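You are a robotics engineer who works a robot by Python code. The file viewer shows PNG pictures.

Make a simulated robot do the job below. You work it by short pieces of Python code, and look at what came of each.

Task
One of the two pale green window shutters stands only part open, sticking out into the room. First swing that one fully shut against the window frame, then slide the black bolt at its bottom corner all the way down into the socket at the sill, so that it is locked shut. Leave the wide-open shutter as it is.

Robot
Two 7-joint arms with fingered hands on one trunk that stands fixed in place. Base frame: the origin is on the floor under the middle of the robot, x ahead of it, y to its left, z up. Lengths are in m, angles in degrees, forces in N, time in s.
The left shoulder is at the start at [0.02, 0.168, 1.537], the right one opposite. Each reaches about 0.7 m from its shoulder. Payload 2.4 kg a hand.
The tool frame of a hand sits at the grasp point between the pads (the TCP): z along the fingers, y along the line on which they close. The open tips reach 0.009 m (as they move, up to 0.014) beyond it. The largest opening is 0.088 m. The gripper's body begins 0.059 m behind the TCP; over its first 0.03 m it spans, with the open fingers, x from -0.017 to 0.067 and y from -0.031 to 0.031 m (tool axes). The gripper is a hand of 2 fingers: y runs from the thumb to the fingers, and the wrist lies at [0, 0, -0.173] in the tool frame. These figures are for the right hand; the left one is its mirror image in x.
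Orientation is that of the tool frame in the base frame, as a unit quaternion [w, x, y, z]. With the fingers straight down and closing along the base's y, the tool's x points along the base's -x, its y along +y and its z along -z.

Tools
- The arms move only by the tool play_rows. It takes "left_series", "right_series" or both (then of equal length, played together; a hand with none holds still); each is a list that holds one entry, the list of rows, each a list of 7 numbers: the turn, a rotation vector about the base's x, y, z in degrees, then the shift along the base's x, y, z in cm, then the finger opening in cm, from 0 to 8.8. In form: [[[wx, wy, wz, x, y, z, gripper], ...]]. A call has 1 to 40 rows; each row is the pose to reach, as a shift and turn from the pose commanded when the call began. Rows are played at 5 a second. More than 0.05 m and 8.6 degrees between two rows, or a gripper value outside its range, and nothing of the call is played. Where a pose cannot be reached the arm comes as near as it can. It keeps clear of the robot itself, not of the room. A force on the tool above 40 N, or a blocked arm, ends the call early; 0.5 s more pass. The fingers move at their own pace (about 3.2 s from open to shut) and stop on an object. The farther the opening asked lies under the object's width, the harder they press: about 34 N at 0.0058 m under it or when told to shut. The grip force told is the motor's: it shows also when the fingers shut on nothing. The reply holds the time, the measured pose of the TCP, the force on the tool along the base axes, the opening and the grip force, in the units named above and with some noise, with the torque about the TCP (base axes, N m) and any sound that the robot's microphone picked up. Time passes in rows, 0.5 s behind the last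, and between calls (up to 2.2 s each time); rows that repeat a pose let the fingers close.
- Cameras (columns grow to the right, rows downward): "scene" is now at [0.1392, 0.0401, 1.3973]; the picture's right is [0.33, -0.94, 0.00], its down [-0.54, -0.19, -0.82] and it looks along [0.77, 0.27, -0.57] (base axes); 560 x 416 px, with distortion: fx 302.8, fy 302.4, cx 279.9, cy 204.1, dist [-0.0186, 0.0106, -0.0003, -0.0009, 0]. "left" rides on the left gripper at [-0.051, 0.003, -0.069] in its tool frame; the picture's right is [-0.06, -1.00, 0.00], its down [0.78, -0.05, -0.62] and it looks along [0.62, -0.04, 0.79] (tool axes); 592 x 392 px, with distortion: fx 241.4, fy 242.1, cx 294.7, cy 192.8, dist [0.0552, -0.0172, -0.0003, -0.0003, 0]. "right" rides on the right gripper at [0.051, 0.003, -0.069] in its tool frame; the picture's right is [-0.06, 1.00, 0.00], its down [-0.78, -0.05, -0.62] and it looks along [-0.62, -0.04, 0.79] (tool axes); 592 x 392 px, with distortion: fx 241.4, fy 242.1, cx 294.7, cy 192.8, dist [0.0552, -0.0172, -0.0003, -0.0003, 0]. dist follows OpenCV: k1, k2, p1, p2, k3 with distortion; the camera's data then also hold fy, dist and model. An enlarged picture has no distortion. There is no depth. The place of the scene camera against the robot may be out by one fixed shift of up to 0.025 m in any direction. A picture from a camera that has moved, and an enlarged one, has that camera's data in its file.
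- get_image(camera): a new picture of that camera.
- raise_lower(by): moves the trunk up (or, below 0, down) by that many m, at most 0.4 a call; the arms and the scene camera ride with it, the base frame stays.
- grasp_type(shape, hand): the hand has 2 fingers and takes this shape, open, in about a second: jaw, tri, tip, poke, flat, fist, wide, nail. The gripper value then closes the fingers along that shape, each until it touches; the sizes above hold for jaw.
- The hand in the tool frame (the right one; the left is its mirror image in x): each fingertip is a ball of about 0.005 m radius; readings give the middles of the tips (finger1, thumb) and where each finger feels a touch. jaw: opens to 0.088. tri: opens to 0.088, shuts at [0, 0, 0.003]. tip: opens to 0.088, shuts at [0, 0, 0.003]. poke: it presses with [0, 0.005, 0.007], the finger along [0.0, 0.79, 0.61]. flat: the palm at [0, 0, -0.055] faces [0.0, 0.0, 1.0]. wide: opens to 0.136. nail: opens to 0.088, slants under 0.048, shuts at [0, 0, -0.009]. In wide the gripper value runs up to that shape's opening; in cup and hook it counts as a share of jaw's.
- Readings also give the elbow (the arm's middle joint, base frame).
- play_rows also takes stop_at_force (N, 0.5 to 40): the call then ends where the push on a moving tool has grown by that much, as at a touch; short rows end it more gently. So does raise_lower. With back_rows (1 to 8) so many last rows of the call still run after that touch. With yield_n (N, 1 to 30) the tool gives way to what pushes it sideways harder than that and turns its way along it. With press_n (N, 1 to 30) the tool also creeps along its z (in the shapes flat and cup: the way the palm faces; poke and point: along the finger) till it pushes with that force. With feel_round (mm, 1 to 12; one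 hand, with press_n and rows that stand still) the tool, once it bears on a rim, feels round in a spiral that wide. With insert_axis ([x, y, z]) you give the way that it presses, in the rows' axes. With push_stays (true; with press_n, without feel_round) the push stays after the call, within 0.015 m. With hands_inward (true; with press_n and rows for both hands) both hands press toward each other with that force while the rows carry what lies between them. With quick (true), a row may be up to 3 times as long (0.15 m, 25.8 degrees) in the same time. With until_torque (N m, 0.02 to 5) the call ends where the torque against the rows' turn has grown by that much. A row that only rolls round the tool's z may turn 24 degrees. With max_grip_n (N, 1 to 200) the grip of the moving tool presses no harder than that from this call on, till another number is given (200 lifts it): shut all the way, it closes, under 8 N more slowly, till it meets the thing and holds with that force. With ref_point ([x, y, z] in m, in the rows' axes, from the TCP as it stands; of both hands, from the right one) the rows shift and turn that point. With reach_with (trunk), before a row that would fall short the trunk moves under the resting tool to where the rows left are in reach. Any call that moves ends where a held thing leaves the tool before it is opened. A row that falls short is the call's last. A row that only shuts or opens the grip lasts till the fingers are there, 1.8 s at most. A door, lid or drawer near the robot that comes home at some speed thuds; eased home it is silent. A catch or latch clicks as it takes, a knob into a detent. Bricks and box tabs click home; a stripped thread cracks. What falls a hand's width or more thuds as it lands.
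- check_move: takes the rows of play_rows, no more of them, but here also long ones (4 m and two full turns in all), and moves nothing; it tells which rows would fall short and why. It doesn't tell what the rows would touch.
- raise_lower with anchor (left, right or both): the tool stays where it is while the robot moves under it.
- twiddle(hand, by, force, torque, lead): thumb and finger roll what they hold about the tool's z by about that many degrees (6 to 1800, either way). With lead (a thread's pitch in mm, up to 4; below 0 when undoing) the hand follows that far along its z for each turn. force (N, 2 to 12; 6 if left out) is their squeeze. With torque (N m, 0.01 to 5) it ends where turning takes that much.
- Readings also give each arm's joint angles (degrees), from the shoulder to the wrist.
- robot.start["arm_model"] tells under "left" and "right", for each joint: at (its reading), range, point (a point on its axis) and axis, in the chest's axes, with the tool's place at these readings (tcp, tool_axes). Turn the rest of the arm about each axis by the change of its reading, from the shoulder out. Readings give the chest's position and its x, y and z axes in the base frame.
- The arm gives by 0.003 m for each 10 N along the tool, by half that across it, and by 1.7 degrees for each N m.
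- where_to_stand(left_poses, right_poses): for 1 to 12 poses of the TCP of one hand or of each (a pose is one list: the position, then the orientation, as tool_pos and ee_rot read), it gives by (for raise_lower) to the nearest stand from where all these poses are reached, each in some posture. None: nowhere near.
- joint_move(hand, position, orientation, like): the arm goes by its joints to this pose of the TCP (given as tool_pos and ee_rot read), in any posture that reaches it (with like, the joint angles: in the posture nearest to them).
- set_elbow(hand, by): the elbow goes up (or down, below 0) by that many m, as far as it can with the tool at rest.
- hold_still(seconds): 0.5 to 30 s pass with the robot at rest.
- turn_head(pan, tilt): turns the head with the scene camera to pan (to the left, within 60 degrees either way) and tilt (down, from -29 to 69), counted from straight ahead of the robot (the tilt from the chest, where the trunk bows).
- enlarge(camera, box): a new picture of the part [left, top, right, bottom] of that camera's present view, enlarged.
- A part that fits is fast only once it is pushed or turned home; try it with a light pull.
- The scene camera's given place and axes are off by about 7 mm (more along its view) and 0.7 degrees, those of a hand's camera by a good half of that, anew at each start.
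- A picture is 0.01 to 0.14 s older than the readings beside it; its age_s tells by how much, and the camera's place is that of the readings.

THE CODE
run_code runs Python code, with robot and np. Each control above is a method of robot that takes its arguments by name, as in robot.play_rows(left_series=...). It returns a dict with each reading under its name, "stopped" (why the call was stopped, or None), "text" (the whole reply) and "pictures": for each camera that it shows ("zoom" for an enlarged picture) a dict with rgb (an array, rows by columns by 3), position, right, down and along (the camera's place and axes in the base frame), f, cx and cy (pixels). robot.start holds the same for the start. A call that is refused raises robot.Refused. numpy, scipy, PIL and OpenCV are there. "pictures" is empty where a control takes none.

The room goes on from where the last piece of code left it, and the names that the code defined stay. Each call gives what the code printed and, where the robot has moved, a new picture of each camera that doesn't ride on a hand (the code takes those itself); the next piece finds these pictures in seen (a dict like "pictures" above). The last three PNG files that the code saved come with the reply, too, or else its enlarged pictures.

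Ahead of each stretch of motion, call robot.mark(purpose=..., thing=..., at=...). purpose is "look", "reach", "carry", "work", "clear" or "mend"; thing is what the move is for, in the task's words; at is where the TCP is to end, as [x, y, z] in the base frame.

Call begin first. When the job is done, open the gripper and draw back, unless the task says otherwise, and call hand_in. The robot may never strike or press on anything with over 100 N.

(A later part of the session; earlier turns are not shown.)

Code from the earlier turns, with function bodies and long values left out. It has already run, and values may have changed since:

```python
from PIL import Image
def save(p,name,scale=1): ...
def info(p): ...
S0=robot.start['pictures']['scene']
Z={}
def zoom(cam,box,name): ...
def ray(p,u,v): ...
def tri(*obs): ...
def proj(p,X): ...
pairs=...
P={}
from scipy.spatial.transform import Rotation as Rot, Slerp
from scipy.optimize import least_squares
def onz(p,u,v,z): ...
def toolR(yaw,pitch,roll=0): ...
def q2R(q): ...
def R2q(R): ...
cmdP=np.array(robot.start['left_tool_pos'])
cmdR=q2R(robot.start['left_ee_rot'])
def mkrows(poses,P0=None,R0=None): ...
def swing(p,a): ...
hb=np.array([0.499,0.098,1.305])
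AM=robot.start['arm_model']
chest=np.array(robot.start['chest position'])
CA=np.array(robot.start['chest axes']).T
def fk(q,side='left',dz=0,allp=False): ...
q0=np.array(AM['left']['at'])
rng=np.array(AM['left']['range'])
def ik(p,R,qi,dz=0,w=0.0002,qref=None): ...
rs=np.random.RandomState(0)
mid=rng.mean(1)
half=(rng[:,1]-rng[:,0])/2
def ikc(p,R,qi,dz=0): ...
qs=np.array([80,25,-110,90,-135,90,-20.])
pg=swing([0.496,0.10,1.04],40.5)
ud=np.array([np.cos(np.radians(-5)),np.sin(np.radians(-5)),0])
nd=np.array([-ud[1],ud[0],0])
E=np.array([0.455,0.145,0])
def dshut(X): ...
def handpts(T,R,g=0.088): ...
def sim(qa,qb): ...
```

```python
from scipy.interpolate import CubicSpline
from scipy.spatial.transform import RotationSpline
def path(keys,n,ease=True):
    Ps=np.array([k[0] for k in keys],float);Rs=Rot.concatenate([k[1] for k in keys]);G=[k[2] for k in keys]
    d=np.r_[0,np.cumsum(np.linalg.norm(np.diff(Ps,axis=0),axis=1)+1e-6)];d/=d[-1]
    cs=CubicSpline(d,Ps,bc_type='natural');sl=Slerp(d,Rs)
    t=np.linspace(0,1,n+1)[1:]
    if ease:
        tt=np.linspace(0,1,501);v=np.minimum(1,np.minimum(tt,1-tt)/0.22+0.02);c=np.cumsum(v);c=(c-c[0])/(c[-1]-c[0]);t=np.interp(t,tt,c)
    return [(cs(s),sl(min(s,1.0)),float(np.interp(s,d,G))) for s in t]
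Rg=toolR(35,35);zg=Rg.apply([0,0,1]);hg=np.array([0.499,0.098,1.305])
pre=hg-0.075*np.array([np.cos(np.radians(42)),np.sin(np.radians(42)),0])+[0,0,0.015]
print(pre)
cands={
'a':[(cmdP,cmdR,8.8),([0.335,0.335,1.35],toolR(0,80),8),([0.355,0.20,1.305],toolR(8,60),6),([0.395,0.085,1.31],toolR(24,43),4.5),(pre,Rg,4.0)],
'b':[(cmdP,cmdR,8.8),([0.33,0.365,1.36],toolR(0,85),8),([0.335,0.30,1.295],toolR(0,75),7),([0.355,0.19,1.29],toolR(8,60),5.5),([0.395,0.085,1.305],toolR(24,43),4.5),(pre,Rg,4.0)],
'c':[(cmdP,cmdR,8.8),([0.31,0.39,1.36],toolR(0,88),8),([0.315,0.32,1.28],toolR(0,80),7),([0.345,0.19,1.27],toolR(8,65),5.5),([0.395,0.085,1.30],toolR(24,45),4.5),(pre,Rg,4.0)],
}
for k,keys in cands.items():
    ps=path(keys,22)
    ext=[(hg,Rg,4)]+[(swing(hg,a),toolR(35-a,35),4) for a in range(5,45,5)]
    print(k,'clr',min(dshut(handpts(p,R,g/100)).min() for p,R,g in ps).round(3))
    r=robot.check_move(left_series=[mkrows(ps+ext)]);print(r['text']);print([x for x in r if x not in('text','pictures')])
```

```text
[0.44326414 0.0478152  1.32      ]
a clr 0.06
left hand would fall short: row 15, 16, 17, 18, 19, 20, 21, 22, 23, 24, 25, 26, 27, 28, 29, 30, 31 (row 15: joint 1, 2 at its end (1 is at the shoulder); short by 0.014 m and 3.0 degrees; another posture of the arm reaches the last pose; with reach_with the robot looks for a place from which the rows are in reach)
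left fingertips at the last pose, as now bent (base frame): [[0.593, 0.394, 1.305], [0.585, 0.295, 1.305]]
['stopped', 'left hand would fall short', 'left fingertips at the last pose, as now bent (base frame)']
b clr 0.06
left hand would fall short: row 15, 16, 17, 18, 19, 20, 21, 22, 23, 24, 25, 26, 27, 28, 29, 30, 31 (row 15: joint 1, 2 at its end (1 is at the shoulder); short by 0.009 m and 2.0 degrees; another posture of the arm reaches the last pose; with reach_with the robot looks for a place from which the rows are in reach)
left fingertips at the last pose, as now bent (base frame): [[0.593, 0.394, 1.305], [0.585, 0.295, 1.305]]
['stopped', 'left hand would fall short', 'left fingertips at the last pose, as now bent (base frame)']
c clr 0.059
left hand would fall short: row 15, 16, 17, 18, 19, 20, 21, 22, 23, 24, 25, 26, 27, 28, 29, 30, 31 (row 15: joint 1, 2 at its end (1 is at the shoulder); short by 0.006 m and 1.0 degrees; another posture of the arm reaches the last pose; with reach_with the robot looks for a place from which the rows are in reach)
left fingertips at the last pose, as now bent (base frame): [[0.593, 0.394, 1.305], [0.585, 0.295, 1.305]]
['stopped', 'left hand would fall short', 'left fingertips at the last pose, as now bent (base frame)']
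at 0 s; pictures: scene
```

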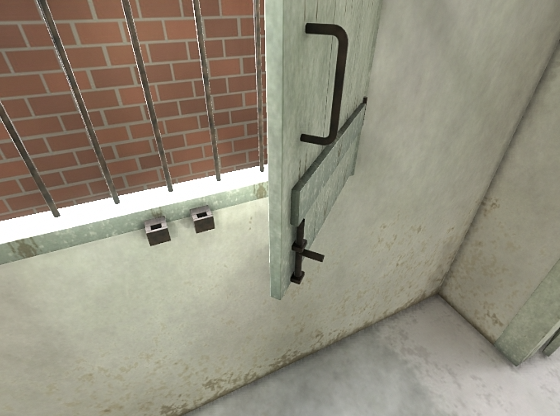

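```python
for p,R,like in [([0.335,0.28,1.32],toolR(5,70),[55,66,-58,112,-115,80,-30]),([0.345,0.25,1.305],toolR(8,66),[60,62,-66,112,-122,80,-25]),([0.345,0.25,1.305],toolR(8,66),[72,60,-82,112,-122,80,-15])]:
    q,e,er=ik(np.array(p),R,np.array(like,float),w=0.00005);print(p,q.round(0),e,er);sim(q0,q)
```

```text
[0.335, 0.28, 1.32] [  51.   81.  -60.  127. -116.   73.  -37.] 1.887816006419821e-07 5.977598330323766e-05
0.0 [0.337 0.368 1.449] z [ 0.  0. -1.] wr [0.34 0.37 1.62] el [0.09 0.4  1.65] clr 0.176 dev 0.0
0.1 [0.321 0.389 1.436] z [ 0.02  0.03 -1.  ] wr [0.32 0.38 1.61] el [0.07 0.41 1.64] clr 0.202 dev 0.029
0.2 [0.309 0.402 1.419] z [ 0.03  0.06 -1.  ] wr [0.3  0.39 1.59] el [0.06 0.42 1.63] clr 0.219 dev 0.053
0.3 [0.299 0.407 1.401] z [ 0.04  0.07 -1.  ] wr [0.29 0.39 1.57] el [0.05 0.43 1.61] clr 0.228 dev 0.07
0.4 [0.294 0.405 1.382] z [ 0.06  0.08 -0.99] wr [0.28 0.39 1.55] el [0.04 0.43 1.59] clr 0.23 dev 0.081
0.5 [0.293 0.397 1.364] z [ 0.09  0.08 -0.99] wr [0.28 0.38 1.54] el [0.04 0.44 1.58] clr 0.224 dev 0.084
0.6 [0.297 0.382 1.347] z [ 0.12  0.08 -0.99] wr [0.28 0.37 1.52] el [0.04 0.44 1.56] clr 0.21 dev 0.079
0.7 [0.304 0.362 1.334] z [ 0.17  0.07 -0.98] wr [0.28 0.35 1.5 ] el [0.04 0.44 1.54] clr 0.19 dev 0.068
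0.8 [0.313 0.338 1.325] z [ 0.22  0.06 -0.97] wr [0.28 0.33 1.49] el [0.05 0.44 1.53] clr 0.167 dev 0.05
0.9 [0.324 0.31  1.32 ] z [ 0.28  0.05 -0.96] wr [0.28 0.3  1.49] el [0.07 0.43 1.51] clr 0.141 dev 0.027
1.0 [0.335 0.28  1.32 ] z [ 0.34  0.03 -0.94] wr [0.28 0.27 1.48] el [0.08 0.43 1.5 ] clr 0.113 dev 0.0
[0.345, 0.25, 1.305] [  55.   75.  -69.  129. -127.   74.  -25.] 1.8042967485248537e-07 5.7860718856448825e-05
0.0 [0.337 0.368 1.449] z [ 0.  0. -1.] wr [0.34 0.37 1.62] el [0.09 0.4  1.65] clr 0.176 dev 0.0
0.1 [0.319 0.392 1.432] z [ 0.01  0.04 -1.  ] wr [0.32 0.38 1.6 ] el [0.07 0.41 1.64] clr 0.206 dev 0.035
0.2 [0.305 0.407 1.411] z [ 0.02  0.07 -1.  ] wr [0.3  0.39 1.58] el [0.05 0.42 1.62] clr 0.224 dev 0.063
0.3 [0.295 0.412 1.388] z [ 0.03  0.09 -1.  ] wr [0.29 0.4  1.56] el [0.04 0.43 1.6 ] clr 0.233 dev 0.084
0.4 [0.29  0.408 1.365] z [ 0.05  0.1  -0.99] wr [0.28 0.39 1.54] el [0.04 0.43 1.58] clr 0.233 dev 0.097
0.5 [0.291 0.396 1.343] z [ 0.08  0.11 -0.99] wr [0.28 0.38 1.51] el [0.04 0.44 1.56] clr 0.222 dev 0.101
0.6 [0.297 0.376 1.325] z [ 0.12  0.11 -0.99] wr [0.28 0.36 1.5 ] el [0.04 0.44 1.54] clr 0.204 dev 0.095
0.7 [0.307 0.351 1.312] z [ 0.17  0.11 -0.98] wr [0.28 0.33 1.48] el [0.05 0.44 1.52] clr 0.178 dev 0.081
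0.8 [0.32  0.32  1.304] z [ 0.24  0.1  -0.97] wr [0.28 0.3  1.47] el [0.07 0.43 1.51] clr 0.148 dev 0.06
0.9 [0.333 0.286 1.302] z [ 0.32  0.08 -0.94] wr [0.28 0.27 1.47] el [0.08 0.43 1.5 ] clr 0.118 dev 0.032
1.0 [0.345 0.25  1.305] z [ 0.4   0.06 -0.91] wr [0.28 0.24 1.46] el [0.1  0.42 1.49] clr 0.09 dev 0.0
[0.345, 0.25, 1.305] [  69.   76.  -84.  129. -126.   71.  -23.] 1.8477351526844676e-07 6.375753085651433e-05
0.0 [0.337 0.368 1.449] z [ 0.  0. -1.] wr [0.34 0.37 1.62] el [0.09 0.4  1.65] clr 0.176 dev 0.0
0.1 [0.318 0.395 1.432] z [ 0.02  0.04 -1.  ] wr [0.31 0.39 1.61] el [0.07 0.41 1.64] clr 0.209 dev 0.037
0.2 [0.302 0.411 1.411] z [ 0.03  0.07 -1.  ] wr [0.3  0.4  1.58] el [0.05 0.42 1.62] clr 0.23 dev 0.068
0.3 [0.291 0.417 1.387] z [ 0.04  0.09 -1.  ] wr [0.28 0.4  1.56] el [0.04 0.43 1.6 ] clr 0.239 dev 0.09
0.4 [0.287 0.412 1.363] z [ 0.06  0.09 -0.99] wr [0.28 0.4  1.53] el [0.03 0.44 1.58] clr 0.238 dev 0.103
0.5 [0.289 0.398 1.34 ] z [ 0.09  0.09 -0.99] wr [0.27 0.38 1.51] el [0.03 0.44 1.56] clr 0.226 dev 0.105
0.6 [0.296 0.376 1.322] z [ 0.13  0.09 -0.99] wr [0.27 0.36 1.49] el [0.04 0.44 1.54] clr 0.205 dev 0.098
0.7 [0.307 0.349 1.309] z [ 0.18  0.09 -0.98] wr [0.28 0.33 1.48] el [0.05 0.44 1.52] clr 0.177 dev 0.082
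0.8 [0.321 0.317 1.302] z [ 0.25  0.08 -0.97] wr [0.28 0.3  1.47] el [0.07 0.43 1.51] clr 0.145 dev 0.059
0.9 [0.334 0.284 1.301] z [ 0.32  0.07 -0.94] wr [0.28 0.27 1.46] el [0.09 0.43 1.51] clr 0.116 dev 0.031
1.0 [0.345 0.25  1.305] z [ 0.4   0.06 -0.91] wr [0.28 0.24 1.46] el [0.11 0.42 1.51] clr 0.09 dev 0.0
at 0 s; pictures: none, as the robot has not moved
```

```python
def show(r):
    print('stopped:',r['stopped'])
    for k in r:
        if k.startswith('left') or k=='time' or 'sound' in k or 'chest position' in k: print(' ',k,r[k])
    extra=[l for l in r['text'].split('\n') if not l.startswith(('left_','right_','time','chest','trunk','head'))]
    print(extra)
robot.mark(purpose='reach',thing='handle of the part-open shutter',at=hg.tolist())
p1=np.array([0.347,0.25,1.31]);R1=toolR(8,66)
q,e,er=ik(p1,R1,np.array([60,70,-72,125,-125,76,-25.]),w=0.00005)
r=robot.joint_move(hand='left',position=p1.tolist(),orientation=R2q(R1),like=q.tolist());show(r)
cmdP=p1;cmdR=R1
keys=[(cmdP,cmdR,8.8),([0.365,0.16,1.308],toolR(16,54),6.5),([0.398,0.085,1.312],toolR(27,42),4.8),(pre,Rg,4.0)]
ps=path(keys,14)
ext=[(hg,Rg,4)]+[(swing(hg,a),toolR(35-a,35),4) for a in range(5,45,5)]
print('clr',min(dshut(handpts(p,R,g/100)).min() for p,R,g in ps).round(3))
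print(robot.check_move(left_series=[mkrows(ps+ext)])['text'])
L1=robot.get_image(camera='left')['pictures']['left'];save(L1,'l1.png',2)
Rr1=robot.get_image(camera='right')['pictures']['right'];save(Rr1,'r1.png',2)
```

```text
stopped: None
  time 3.4
  left_tool_pos [0.3465, 0.2493, 1.3103]
  left_ee_rot [0.208, -0.067, 0.976, 0.015]
  left_ft_force [0.1, 0.2, 0.3]
  left_moment [0.02, 0.04, 0.02]
  left_finger_gap 0.0881
  left_grasp_force 0.1
  left_shape jaw
  left_fingertips [[0.0, 0.0488, 0.0031], [-0.0002, -0.05, 0.0036]]
  left_joint angles [57.1, 75.4, -70.1, 129.8, -125.9, 74.9, -24.8]
  left_elbow [0.1062, 0.4236, 1.4956]
  chest position [0.0051, 0.0014, 1.5363]
[]
clr 0.059
every row is in reach
left fingertips at the last pose, as now bent (base frame): [[0.595, 0.395, 1.303], [0.586, 0.297, 1.303]]
at 3 s; pictures: scene, l1.png, r1.png
```

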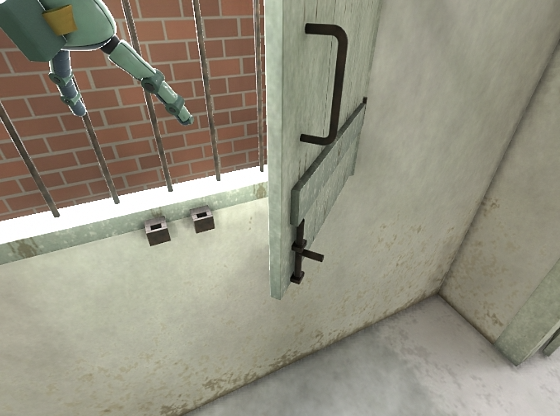

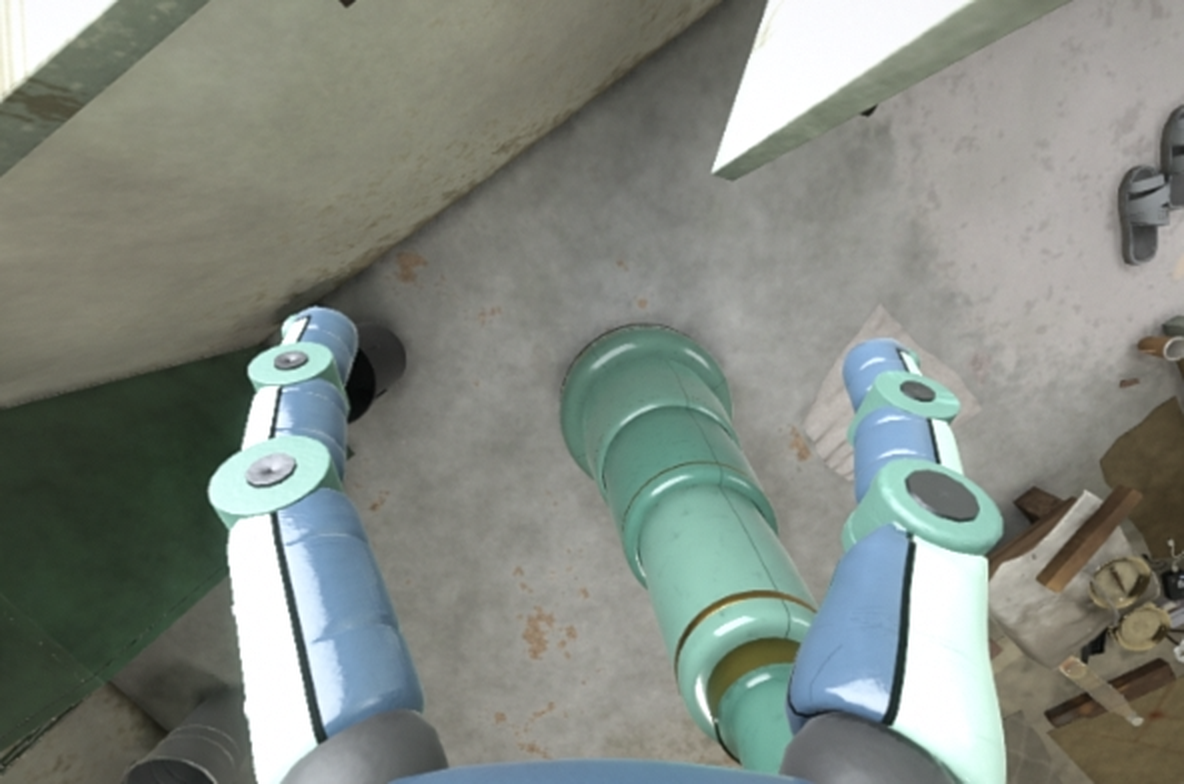

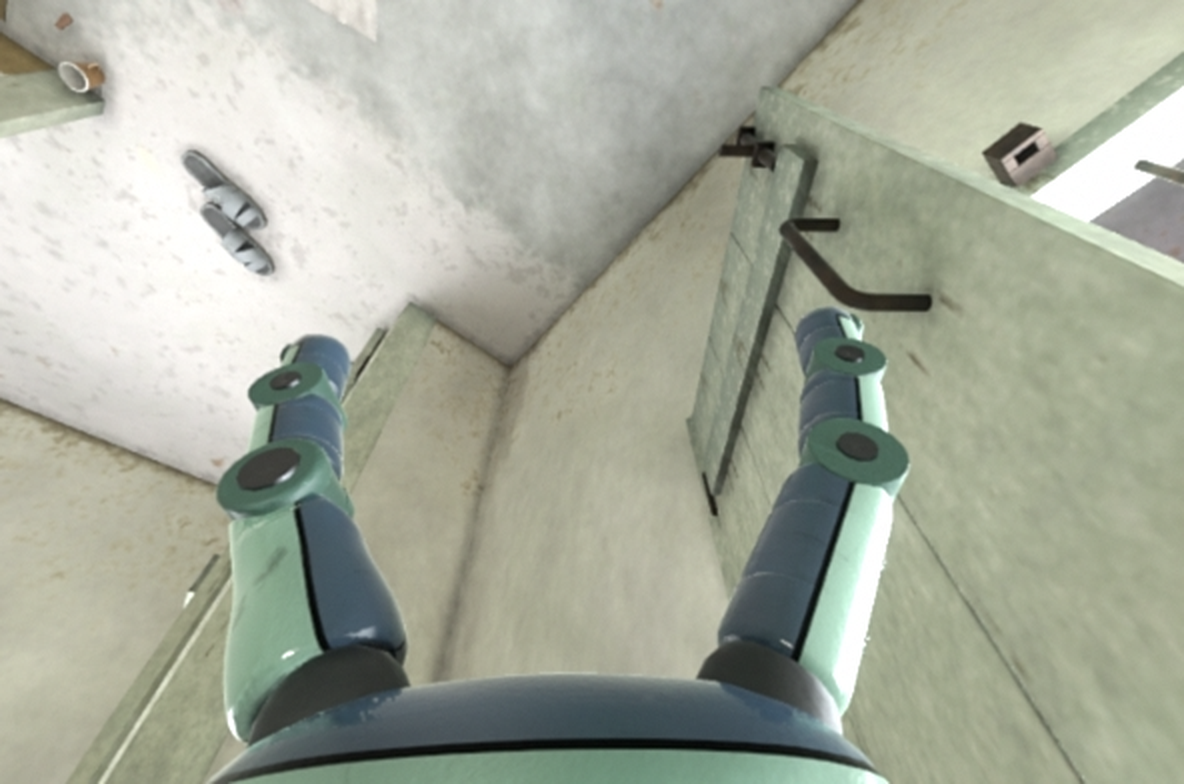

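```python
print(tri((L1,366.3,89.8),(Z['zs_bolt'],213,379),(Z['zr_bolt'],213,38)))
print(tri((L1,366.3,89.8),(Z['zr_bolt'],213,38)))
print(tri((L1,355.5,86.3),(Z['zs_bolt'],178,366)))
r1=r
S1=seen['scene']
p=zoom('scene',[50,40,210,140],'zs_f1')
from PIL import ImageDraw
def overlay(p,pts,name,scale=2):
    im=Image.fromarray(np.asarray(p['rgb']).astype(np.uint8));im=im.resize((im.width*scale,im.height*scale),Image.LANCZOS);d=ImageDraw.Draw(im)
    for X in pts:
        u,v=(proj(p,X)+0.5)*scale-0.5;d.line([u-5,v,u+5,v],fill=(255,0,0));d.line([u,v-5,u,v+5],fill=(255,0,0))
    im.save(name)
def tips(r): return np.array(r['left_tool_pos'])+q2R(r['left_ee_rot']).apply(r['left_fingertips'])
overlay(p,tips(r),'o1.png')
overlay(L1,list(tips(r))+[P['corner_in'],P['corner_in']+[0,0,0.15]],'o2.png')
```

```text
(array([0.45153265, 0.14632548, 0.96802101]), [0.0027887795560075914, 0.003158536328288338, 0.0025361524835225196])
(array([0.45159901, 0.14552822, 0.97554534]), [0.001003178633859339, 0.0010031786338593174])
(array([0.45159148, 0.16445601, 0.96873408]), [0.002888560947400118, 0.002888560947400391])
zs_f1 (414, 560, 3) {'position': [0.1391, 0.0398, 1.3975], 'right': [0.3315, -0.9435, 0.0001], 'down': [-0.5418, -0.1904, -0.8187], 'along': [0.7724, 0.2714, -0.5743], 'f': 1052.1, 'cx': 803.0, 'cy': 605.6, 'age_s': 0.048}
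at 3 s; pictures: zs_f1.png, o1.png, o2.png
```

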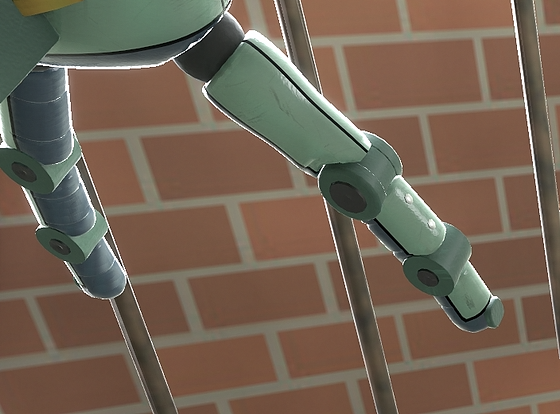

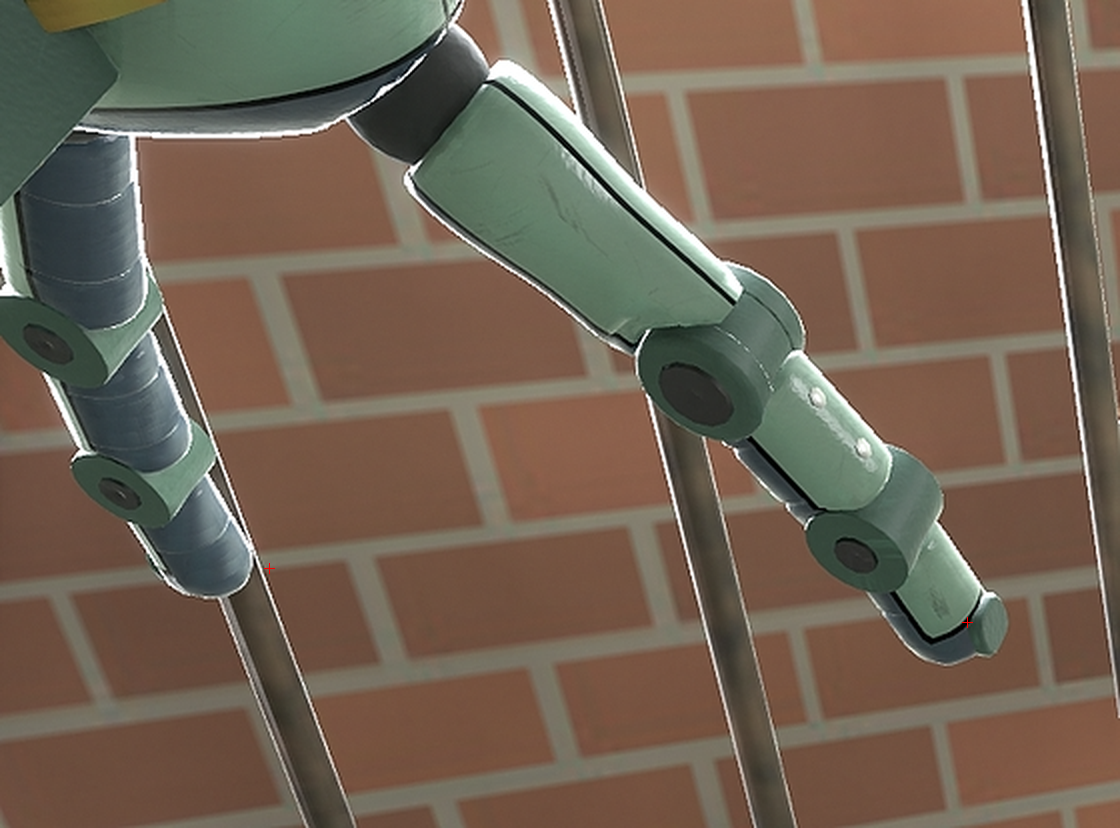

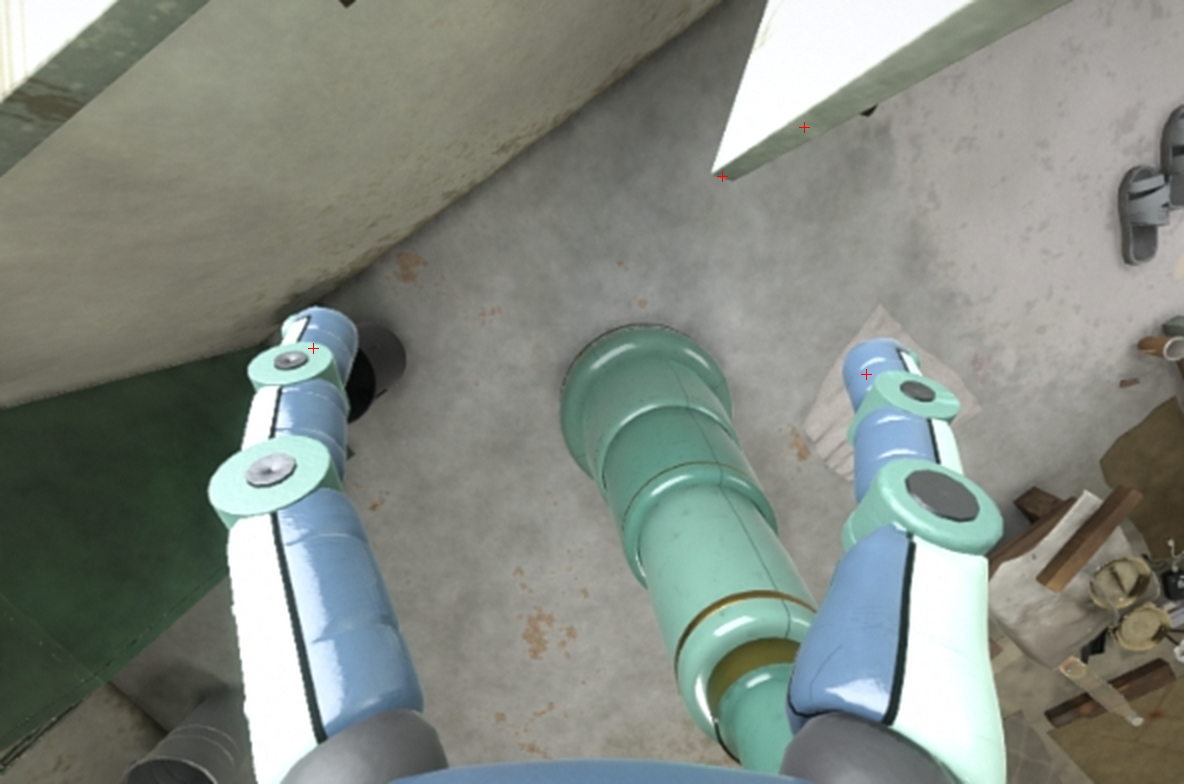

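```python
def play(ps,**kw):
    global cmdP,cmdR
    r=robot.play_rows(left_series=[mkrows(ps)],**kw)
    if r['stopped'] is None and 'yield_n' not in kw and 'press_n' not in kw: cmdP=np.array(ps[-1][0]);cmdR=ps[-1][1]
    else: cmdP=np.array(r['left_tool_pos']);cmdR=q2R(r['left_ee_rot'])
    show(r);return r
robot.mark(purpose='reach',thing='handle of the part-open shutter',at=hg.tolist())
r2=play(ps)
L2=robot.get_image(camera='left')['pictures']['left'];save(L2,'l2.png',2)
Rr2=robot.get_image(camera='right')['pictures']['right'];overlay(Rr2,tips(r2),'r2.png')
S2=robot.get_image(camera='scene')['pictures']['scene'];overlay(S2,tips(r2),'s2.png')
```

```text
stopped: None
  time 7.2
  left_tool_pos [0.4444, 0.0478, 1.3214]
  left_ee_rot [0.44, -0.268, 0.845, 0.141]
  left_ft_force [0.1, 0.0, 0.8]
  left_moment [-0.03, -0.01, 0.02]
  left_finger_gap 0.0405
  left_grasp_force 0.1
  left_shape jaw
  left_fingertips [[-0.0007, 0.0253, 0.0027], [-0.0007, -0.0262, 0.0034]]
  left_joint angles [77.0, 14.4, -99.0, 98.4, -152.2, 108.8, 27.4]
  left_elbow [0.2827, 0.2085, 1.4746]
  left joints allow a turn about the tool's z of [230.0, -150.0]
  chest position [0.0056, -0.0011, 1.5354]
["left joints allow a turn about the tool's z of: [230.0, -150.0]"]
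at 7 s; pictures: scene, l2.png, r2.png, s2.png
```

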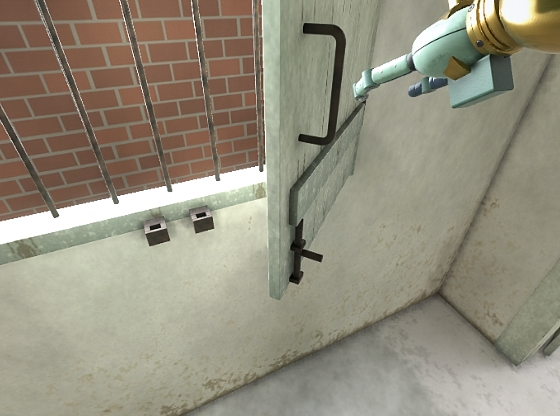

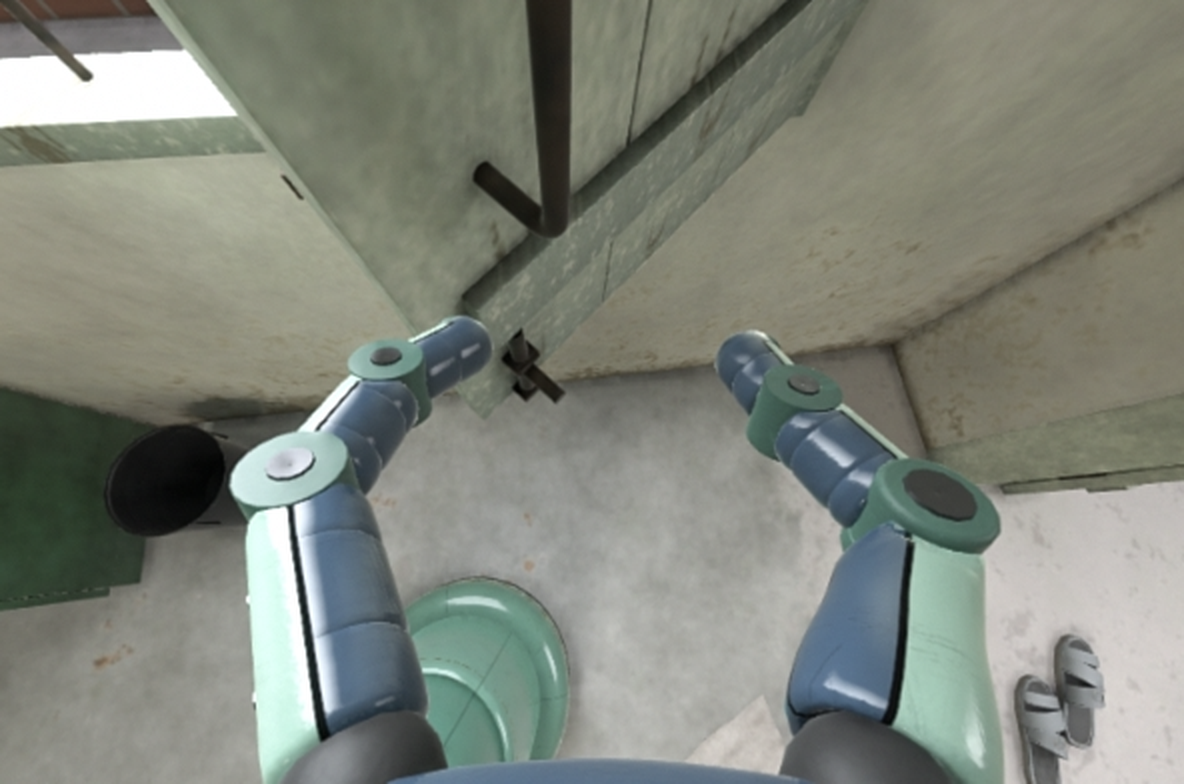

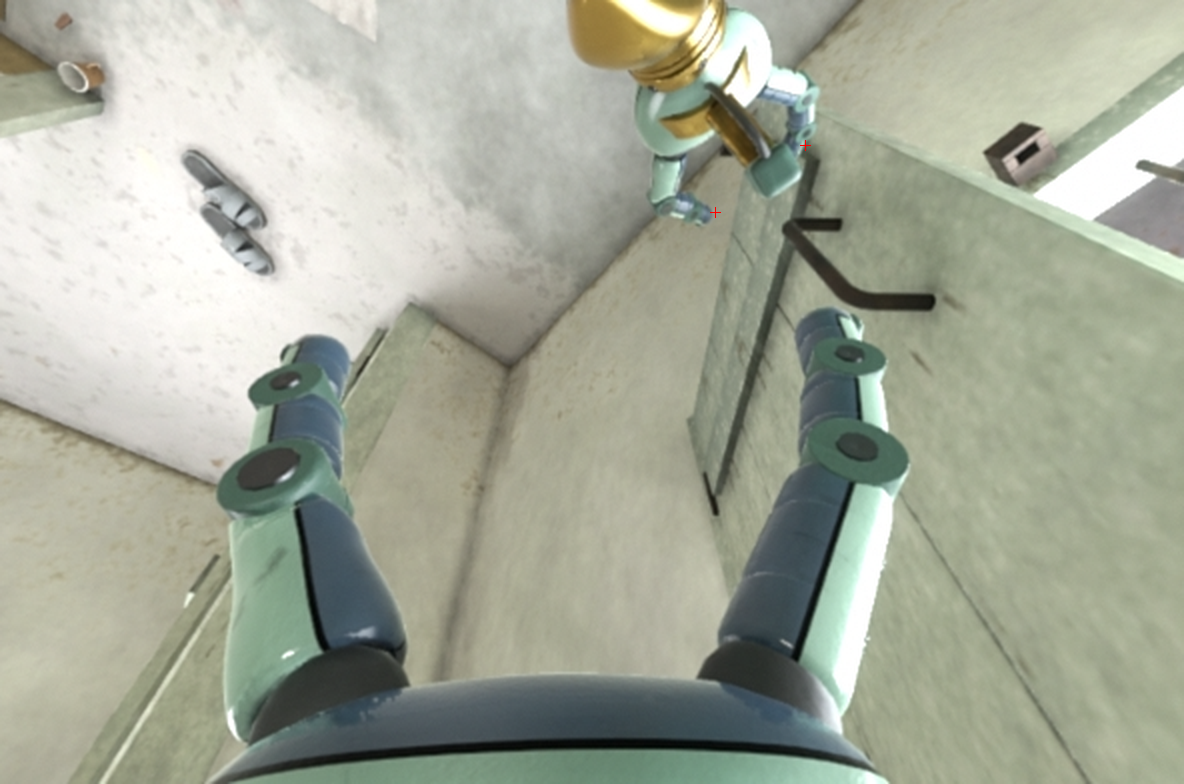

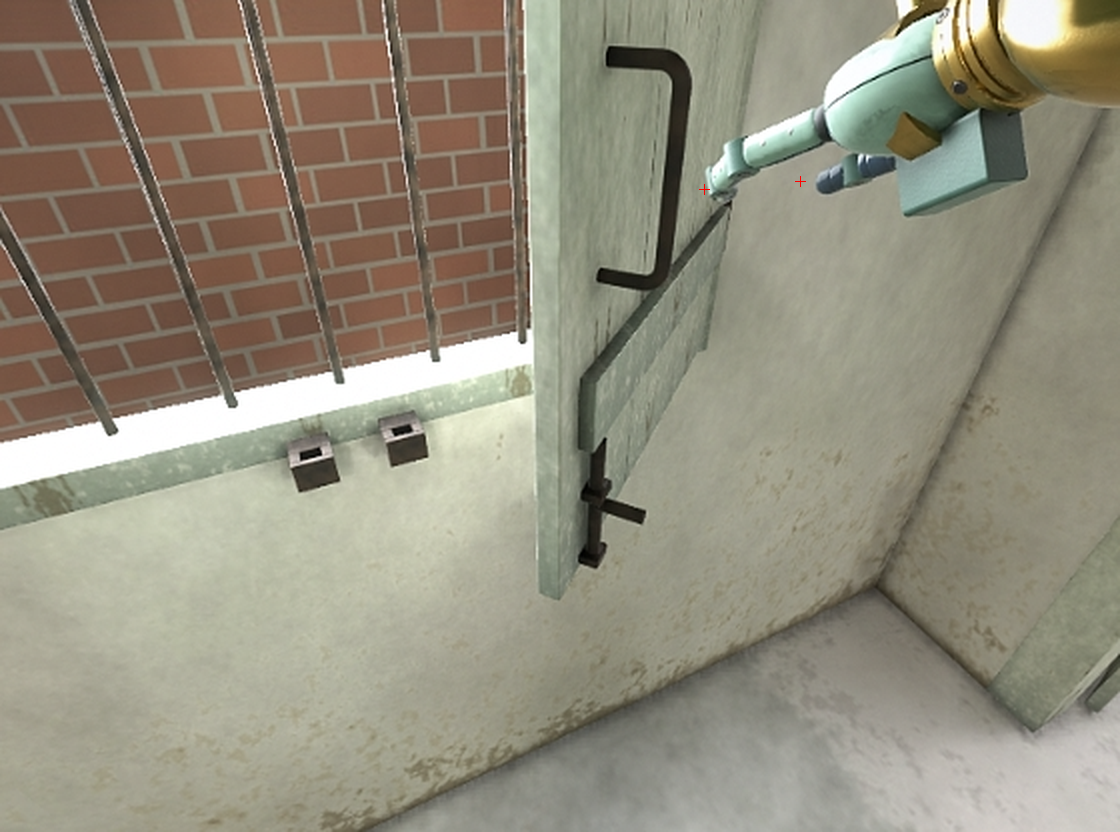

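```python
zoom('left',[200,70,380,220],'zl2')
zoom('scene',[290,10,440,160],'zs2')
zoom('right',[320,50,480,165],'zr2')
```

```text
zl2 (393, 592, 3) {'position': [0.4204, 0.035, 1.4016], 'right': [0.6031, -0.7962, 0.0483], 'down': [-0.7548, -0.5893, -0.2879], 'along': [0.2577, 0.1371, -0.9564], 'f': 640.3, 'cx': 308.0, 'cy': 320.5, 'age_s': 0.047}
zs2 (414, 560, 3) {'position': [0.1402, 0.038, 1.3974], 'right': [0.3315, -0.9435, -0.0014], 'down': [-0.5424, -0.1893, -0.8185], 'along': [0.7719, 0.2721, -0.5745], 'f': 825.5, 'cx': 45.7, 'cy': 534.0, 'age_s': 0.043}
zr2 (393, 592, 3) {'position': [0.3668, -0.0352, 1.5914], 'right': [0.0629, 0.998, -0.0009], 'down': [0.7856, -0.0489, 0.6168], 'along': [0.6155, -0.0395, -0.7871], 'f': 838.9, 'cx': -61.3, 'cy': 486.1, 'age_s': 0.032}
at 7 s; pictures: zl2.png, zs2.png, zr2.png
```

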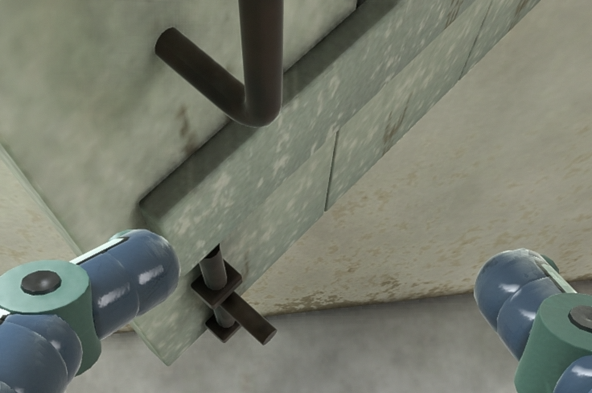

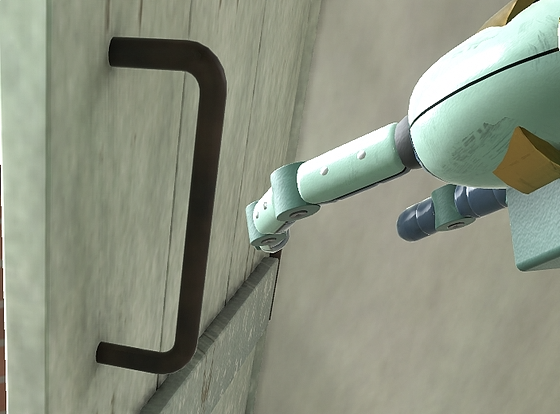

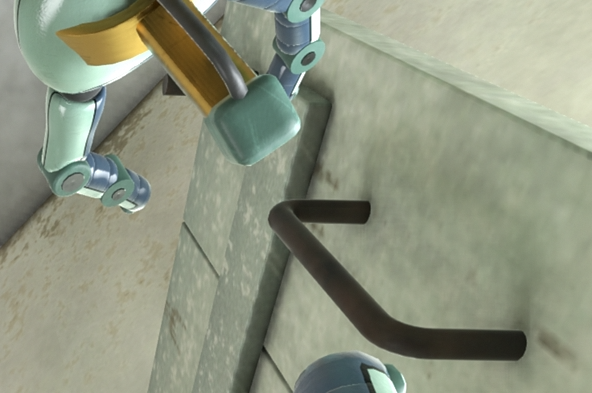

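```python
def corr(p,e):
    M=np.array([p['right'],p['down'],p['along']],float).T
    u,s,vt=np.linalg.svd(M);M=u@vt
    M2=M@Rot.from_rotvec(e[3:]).as_matrix()
    q={k:v for k,v in p.items()};q['position']=np.array(p['position'])+M@e[:3];q['right'],q['down'],q['along']=M2.T
    return q
Z.update(S0=S0,right0=right0,left0=left0,L1=L1,L2=L2)
camof={'zs_bolt':0,'zs_sock':0,'zs_handle':0,'zs_f1':0,'zs2':0,'S0':0,'zr_bolt':1,'zr_sock':1,'zr_hinge':1,'zr2':1,'right0':1,'zl2':2,'L1':2,'L2':2,'left0':2}
obs={
'htr':[('zs_handle',226,43),('zr_bolt',449,340),('zs2',112,52),('zr2',522,345.5)],
'hbr':[('zs_handle',213,294),('zr_bolt',323,229.5),('zs2',99,352),('zr2',367,212),('zl2',167,41)],
'peg':[('zs_bolt',358,236),('zr_bolt',157,124),('zl2',269.5,336.5)],
'corner':[('zs_bolt',213,379),('zr_bolt',213,38),('L1',366.3,89.8),('zl2',168,366)],
'hinge':[('zs_handle',360,202),('zr_hinge',286,302)],
's1':pairs['sockL_front_top_l'],'s2':pairs['sockL_front_top_r'],'s3':pairs['sockL_front_bot_l']+[('L2',150.5,99.5),('L1',173.5,4)],'s4':pairs['sockL_front_bot_r'],'s5':pairs['sockL_back_top_l'],'s6':pairs['sockL_back_top_r'],
'roomc':[('S0',438.5,292.5),('right0',255.5,182.5),('L2',446,171.5)],
}
ctrl=[(tips(r1)[0],'zs_f1',103,276),(tips(r1)[1],'zs_f1',473,307),(tips(r2)[1],'zs2',412,226),(tips(r2)[1],'zr2',136,195)]
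barobs=[('zs2',211,110),('zs2',188.5,320),('zl2',261.5,5),('zl2',263,90),('L2',274.2,2),('zr2',335,282)]
names=list(obs)
def unpack(x): return x[:18].reshape(3,6),dict(zip(names,x[18:18+3*len(names)].reshape(-1,3))),x[-2:]
def res(x):
    Ee,X,b=unpack(x);C={n:corr(Z[n],Ee[c]) for n,c in camof.items()};o=[]
    sg=lambda n:max(1.5,Z[n]['f']*0.0025) if n[0]=='z' else 0.9
    for k in names:
        for n,u,v in obs[k]: o+=list((proj(C[n],X[k])-[u,v])/sg(n))
    for Xc,n,u,v in ctrl: o+=list((proj(C[n],Xc)-[u,v])/(Z[n]['f']*0.005))
    for n,u,v in barobs:
        oo,d=ray(C[n],u,v);d2=d[:2]/np.linalg.norm(d[:2]);w=b-oo[:2];o.append((w[0]*d2[1]-w[1]*d2[0])/0.0007)
    o+=list((X['htr'][:2]-X['hbr'][:2])/0.0005)+[X['roomc'][2]/0.003]
    o+=list(Ee[0,:3]/0.008)+list(Ee[0,3:]/0.009)+list(Ee[1:,:3].ravel()/0.003)+list(Ee[1:,3:].ravel()/0.005)
    return np.array(o)
x0=np.r_[np.zeros(18),np.concatenate([tri(*[(Z[n],u,v) for n,u,v in obs[k]])[0] for k in names]),0.499,0.098]
s=least_squares(res,x0,loss='soft_l1');Ee,X,bar=unpack(s.x)
print(s.cost,len(s.fun),np.abs(s.fun).max());print(Ee[:,:3].round(4),np.degrees(Ee[:,3:]).round(2))
for k in X: print(k,X[k].round(4))
print('bar',bar)
C={n:corr(Z[n],Ee[c]) for n,c in camof.items()}
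zs=np.mean([X[k][2] for k in('s1','s2','s5','s6')])
for nm,uv in [('R ftl',(325,186)),('R ftr',(423,161)),('R btl',(303,128)),('R btr',(397,104)),('hole',(339,150)),('hole',(387,139)),('hole',(394,159)),('hole',(345,171))]: print(nm,onz(C['zs_sock'],*uv,zs).round(4))
for nm,p,a,b,z in [('sill lower','S0',(0,264.5),(267,197),0.93),('floor','S0',(181,415),(438,293),0.0),('floor r','right0',(430,0),(256,182),0.0),('bottom edge','zl2',(168,366),(541,0),X['corner'][2])]:
    A=onz(C[p],*a,z);B=onz(C[p],*b,z);d=B-A;print(nm,A.round(3),B.round(3),np.degrees(np.arctan2(d[1],d[0])).round(2))
print(onz(C['L2'],397,55,X['corner'][2]))
```

```text
12.71166271378991 105 2.324966743979282
[[-0.0019 -0.0075  0.0186]
 [ 0.0031  0.0007 -0.0062]
 [-0.0013  0.0026 -0.0012]] [[-0.39 -0.23 -0.64]
 [ 0.11  0.09  0.09]
 [ 0.05 -0.17 -0.22]]
htr [0.5032 0.1446 1.3605]
hbr [0.5035 0.1444 1.2407]
peg [0.4894 0.0962 1.0563]
corner [0.4475 0.1496 0.9829]
hinge [0.9144 0.1054 1.1847]
s1 [0.515  0.4743 0.972 ]
s2 [0.5456 0.4437 0.9717]
s3 [0.5148 0.4733 0.9361]
s4 [0.5464 0.4443 0.9344]
s5 [0.5475 0.5062 0.9725]
s6 [0.5785 0.4761 0.9725]
roomc [ 1.4953e+00 -4.2800e-01  2.0000e-04]
bar [0.5012882  0.10470663]
R ftl [0.5858 0.4037 0.9722]
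R ftr [0.6163 0.3728 0.9722]
R btl [0.6188 0.4369 0.9722]
R btr [0.6504 0.4064 0.9722]
hole [0.6102 0.4123 0.9722]
hole [0.625  0.3964 0.9722]
hole [0.6131 0.3856 0.9722]
hole [0.598  0.4014 0.9722]
sill lower [0.367 0.731 0.93 ] [0.788 0.311 0.93 ] -44.91
floor [0.487 0.579 0.   ] [ 1.496 -0.43   0.   ] -45.0
floor r [0.418 0.655 0.   ] [ 1.476 -0.414  0.   ] -45.32
bottom edge [0.447 0.15  0.983] [0.867 0.112 0.983] -5.08
[0.91741772 0.11018017 0.98289874]
at 7 s; pictures: none, as the robot has not moved
```

```python
H=np.array([0.915,0.105,0])
hg=np.array([bar[0],bar[1],1.303])-0.002*zg
robot.mark(purpose='reach',thing='handle of the part-open shutter',at=hg.tolist())
ps=path([(cmdP,cmdR,4.0),(hg-0.03*np.array([np.cos(np.radians(38)),np.sin(np.radians(38)),-0.2]),Rg,3.4),(hg,Rg,2.8)],8)+[(hg,Rg,0.0),(hg,Rg,0.0)]
r3=play(ps,max_grip_n=28)
L3=robot.get_image(camera='left')['pictures']['left'];save(L3,'l3.png',2)
zoom('right',[320,50,480,175],'zr3')
```

```text
stopped: None
  time 11.2
  left_tool_pos [0.506, 0.1047, 1.3036]
  left_ee_rot [0.442, -0.269, 0.844, 0.14]
  left_ft_force [12.7, 0.4, 0.3]
  left_mean force [10.43, 0.15, 0.13]
  left_moment [0.02, 0.05, 0.08]
  left_finger_gap 0.0033
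  left_grasp_force 17.9
  left_shape jaw
  left_fingertips [[-0.0005, -0.0003, -0.0002], [-0.0002, -0.0058, 0.0013]]
  left_joint angles [87.4, 18.2, -114.3, 89.4, -144.2, 88.9, 30.5]
  left_elbow [0.2835, 0.2274, 1.511]
  left joints allow a turn about the tool's z of [220.0, -160.0]
  chest position [0.0123, -0.0003, 1.5359]
["left joints allow a turn about the tool's z of: [220.0, -160.0]"]
zr3 (393, 592, 3) {'position': [0.3669, -0.0341, 1.5916], 'right': [0.0628, 0.998, -0.0001], 'down': [0.7856, -0.0494, 0.6169], 'along': [0.6155, -0.0389, -0.7871], 'f': 772.3, 'cx': -33.1, 'cy': 447.5, 'age_s': 0.04}
at 11 s; pictures: scene, l3.png, zr3.png
```

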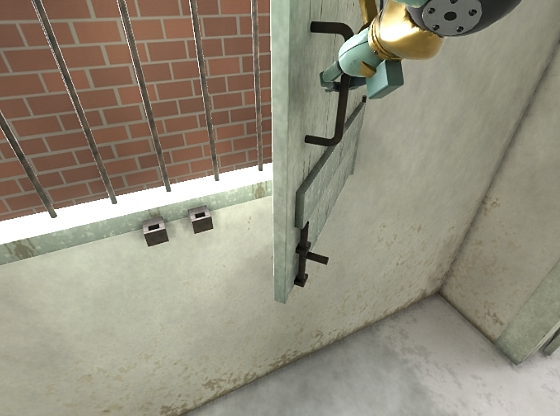

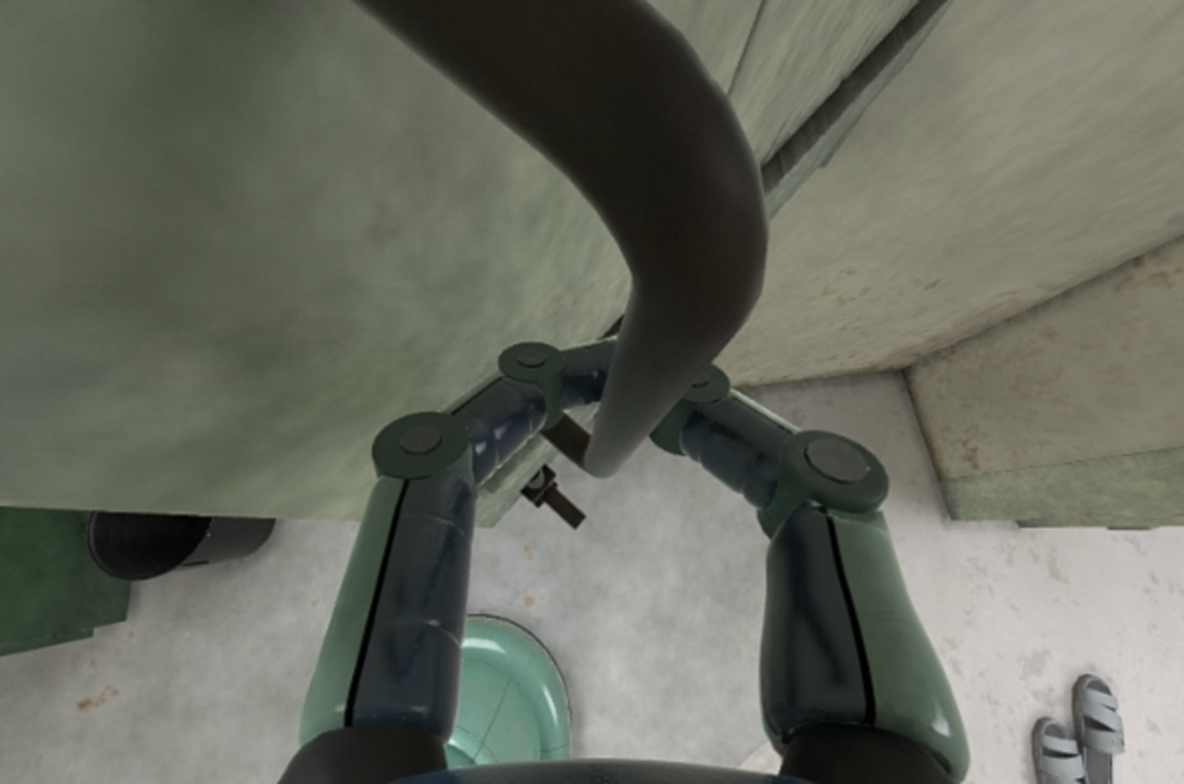

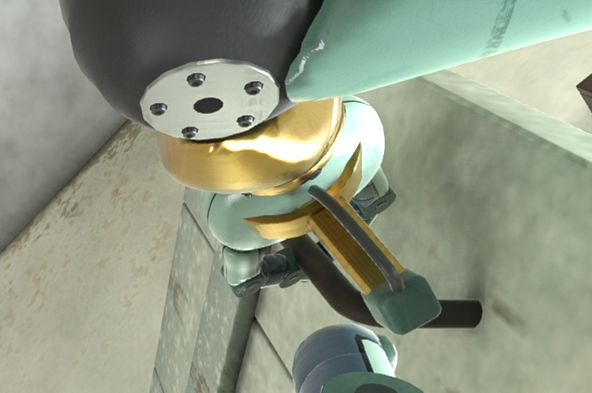

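```python
cL3=corr(L3,Ee[2]);T3=np.array(r3['left_tool_pos']);R3=q2R(r3['left_ee_rot'])
def ontool(c,T,R,u,v,x):
    o,d=ray(c,u,v);o=R.inv().apply(o-T);d=R.inv().apply(d);return o+d*(x-o[0])/d[0]
for nm,uv,x in [('L dip',(531,360),-0.007),('L pip',(421,438),-0.008),('R dip',(699,380),-0.007),('R pip',(837,461),-0.008),('L base',(370,740),0),('R base',(870,735),0)]:
    print(nm,ontool(L3,T3,R3,uv[0]/2,uv[1]/2,x).round(4),ontool(cL3,T3,R3,uv[0]/2,uv[1]/2,x).round(4))
S3=seen['scene'];cS3=corr(S3,Ee[0]);cR3=corr(Z['zr3'],Ee[1])
print('htr',tri((cS3,311,27),(cR3,478,313.5)),onz(cR3,478,313.5,X['htr'][2]))
print('peg',tri((cS3,327,261),(cL3,290.5,261)),onz(cL3,290.5,261,X['peg'][2]))
print('corner',tri((cS3,286,303),(cL3,245.5,263.5)),onz(cL3,245.5,263.5,X['corner'][2]))
print('bar bottom',onz(cL3,301,230,1.243))
print(r3['text'])
```

```text
L dip [-0.007   0.0091 -0.0084] [-0.007   0.0103 -0.013 ]
L pip [-0.008   0.0203 -0.0268] [-0.008   0.0211 -0.0309]
R dip [-0.007  -0.0161 -0.0114] [-0.007  -0.0141 -0.0157]
R pip [-0.008  -0.0298 -0.0276] [-0.008  -0.0274 -0.0313]
L base [ 0.      0.0181 -0.0541] [ 0.      0.0188 -0.0572]
R base [ 0.     -0.0252 -0.0529] [ 0.     -0.0232 -0.0557]
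htr (array([0.50107482, 0.13584098, 1.36078325]), [0.0003624691880949798, 0.00036246918809504147]) [0.50125443 0.13644562 1.36054398]
peg (array([0.49028618, 0.08686121, 1.05588976]), [0.0007331592406782345, 0.0007331592406782615]) [0.4903751  0.08614118 1.05633958]
corner (array([0.4472669 , 0.13797395, 0.98516285]), [0.0008139438131081611, 0.0008139438131082247]) [0.4469752  0.13906246 0.98289874]
bar bottom [0.50109888 0.09426178 1.243     ]
time: 11.2
left_tool_pos: [0.506, 0.1047, 1.3036]
left_ee_rot: [0.442, -0.269, 0.844, 0.14]
left_ft_force: [12.7, 0.4, 0.3]
left_mean force: [10.43, 0.15, 0.13]
left_moment: [0.02, 0.05, 0.08]
left_finger_gap: 0.0033
left_grasp_force: 17.9
left_shape: jaw
left_fingertips: [[-0.0005, -0.0003, -0.0002], [-0.0002, -0.0058, 0.0013]]
left_joint angles: [87.4, 18.2, -114.3, 89.4, -144.2, 88.9, 30.5]
left_elbow: [0.2835, 0.2274, 1.511]
right_tool_pos: [0.419, -0.0379, 1.5234]
right_ee_rot: [-0.001, 0.001, 1.0, -0.001]
right_ft_force: [1.0, 0.1, -0.3]
right_mean force: [0.03, -0.11, 0.15]
right_moment: [-0.02, -0.01, 0.02]
right_finger_gap: 0.0879
right_grasp_force: 0.1
right_shape: jaw
right_fingertips: [[-0.0003, 0.0492, 0.0041], [0.0005, -0.0507, 0.0021]]
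right_joint angles: [102.1, 18.5, -72.8, 78.3, 97.3, -112.6, -27.0]
right_elbow: [0.2762, -0.2272, 1.5987]
left joints allow a turn about the tool's z of: [220.0, -160.0]
trunk travel left (down, up): [-0.765, 0.085]
chest position: [0.0123, -0.0003, 1.5359]
chest axes: [[1.0, -0.0002, -0.0085], [0.0002, 1.0, 0.0], [0.0085, 0.0, 1.0]]
head pan, tilt: [19.4, 34.9]
at 11 s; pictures: none, as the robot has not moved
```

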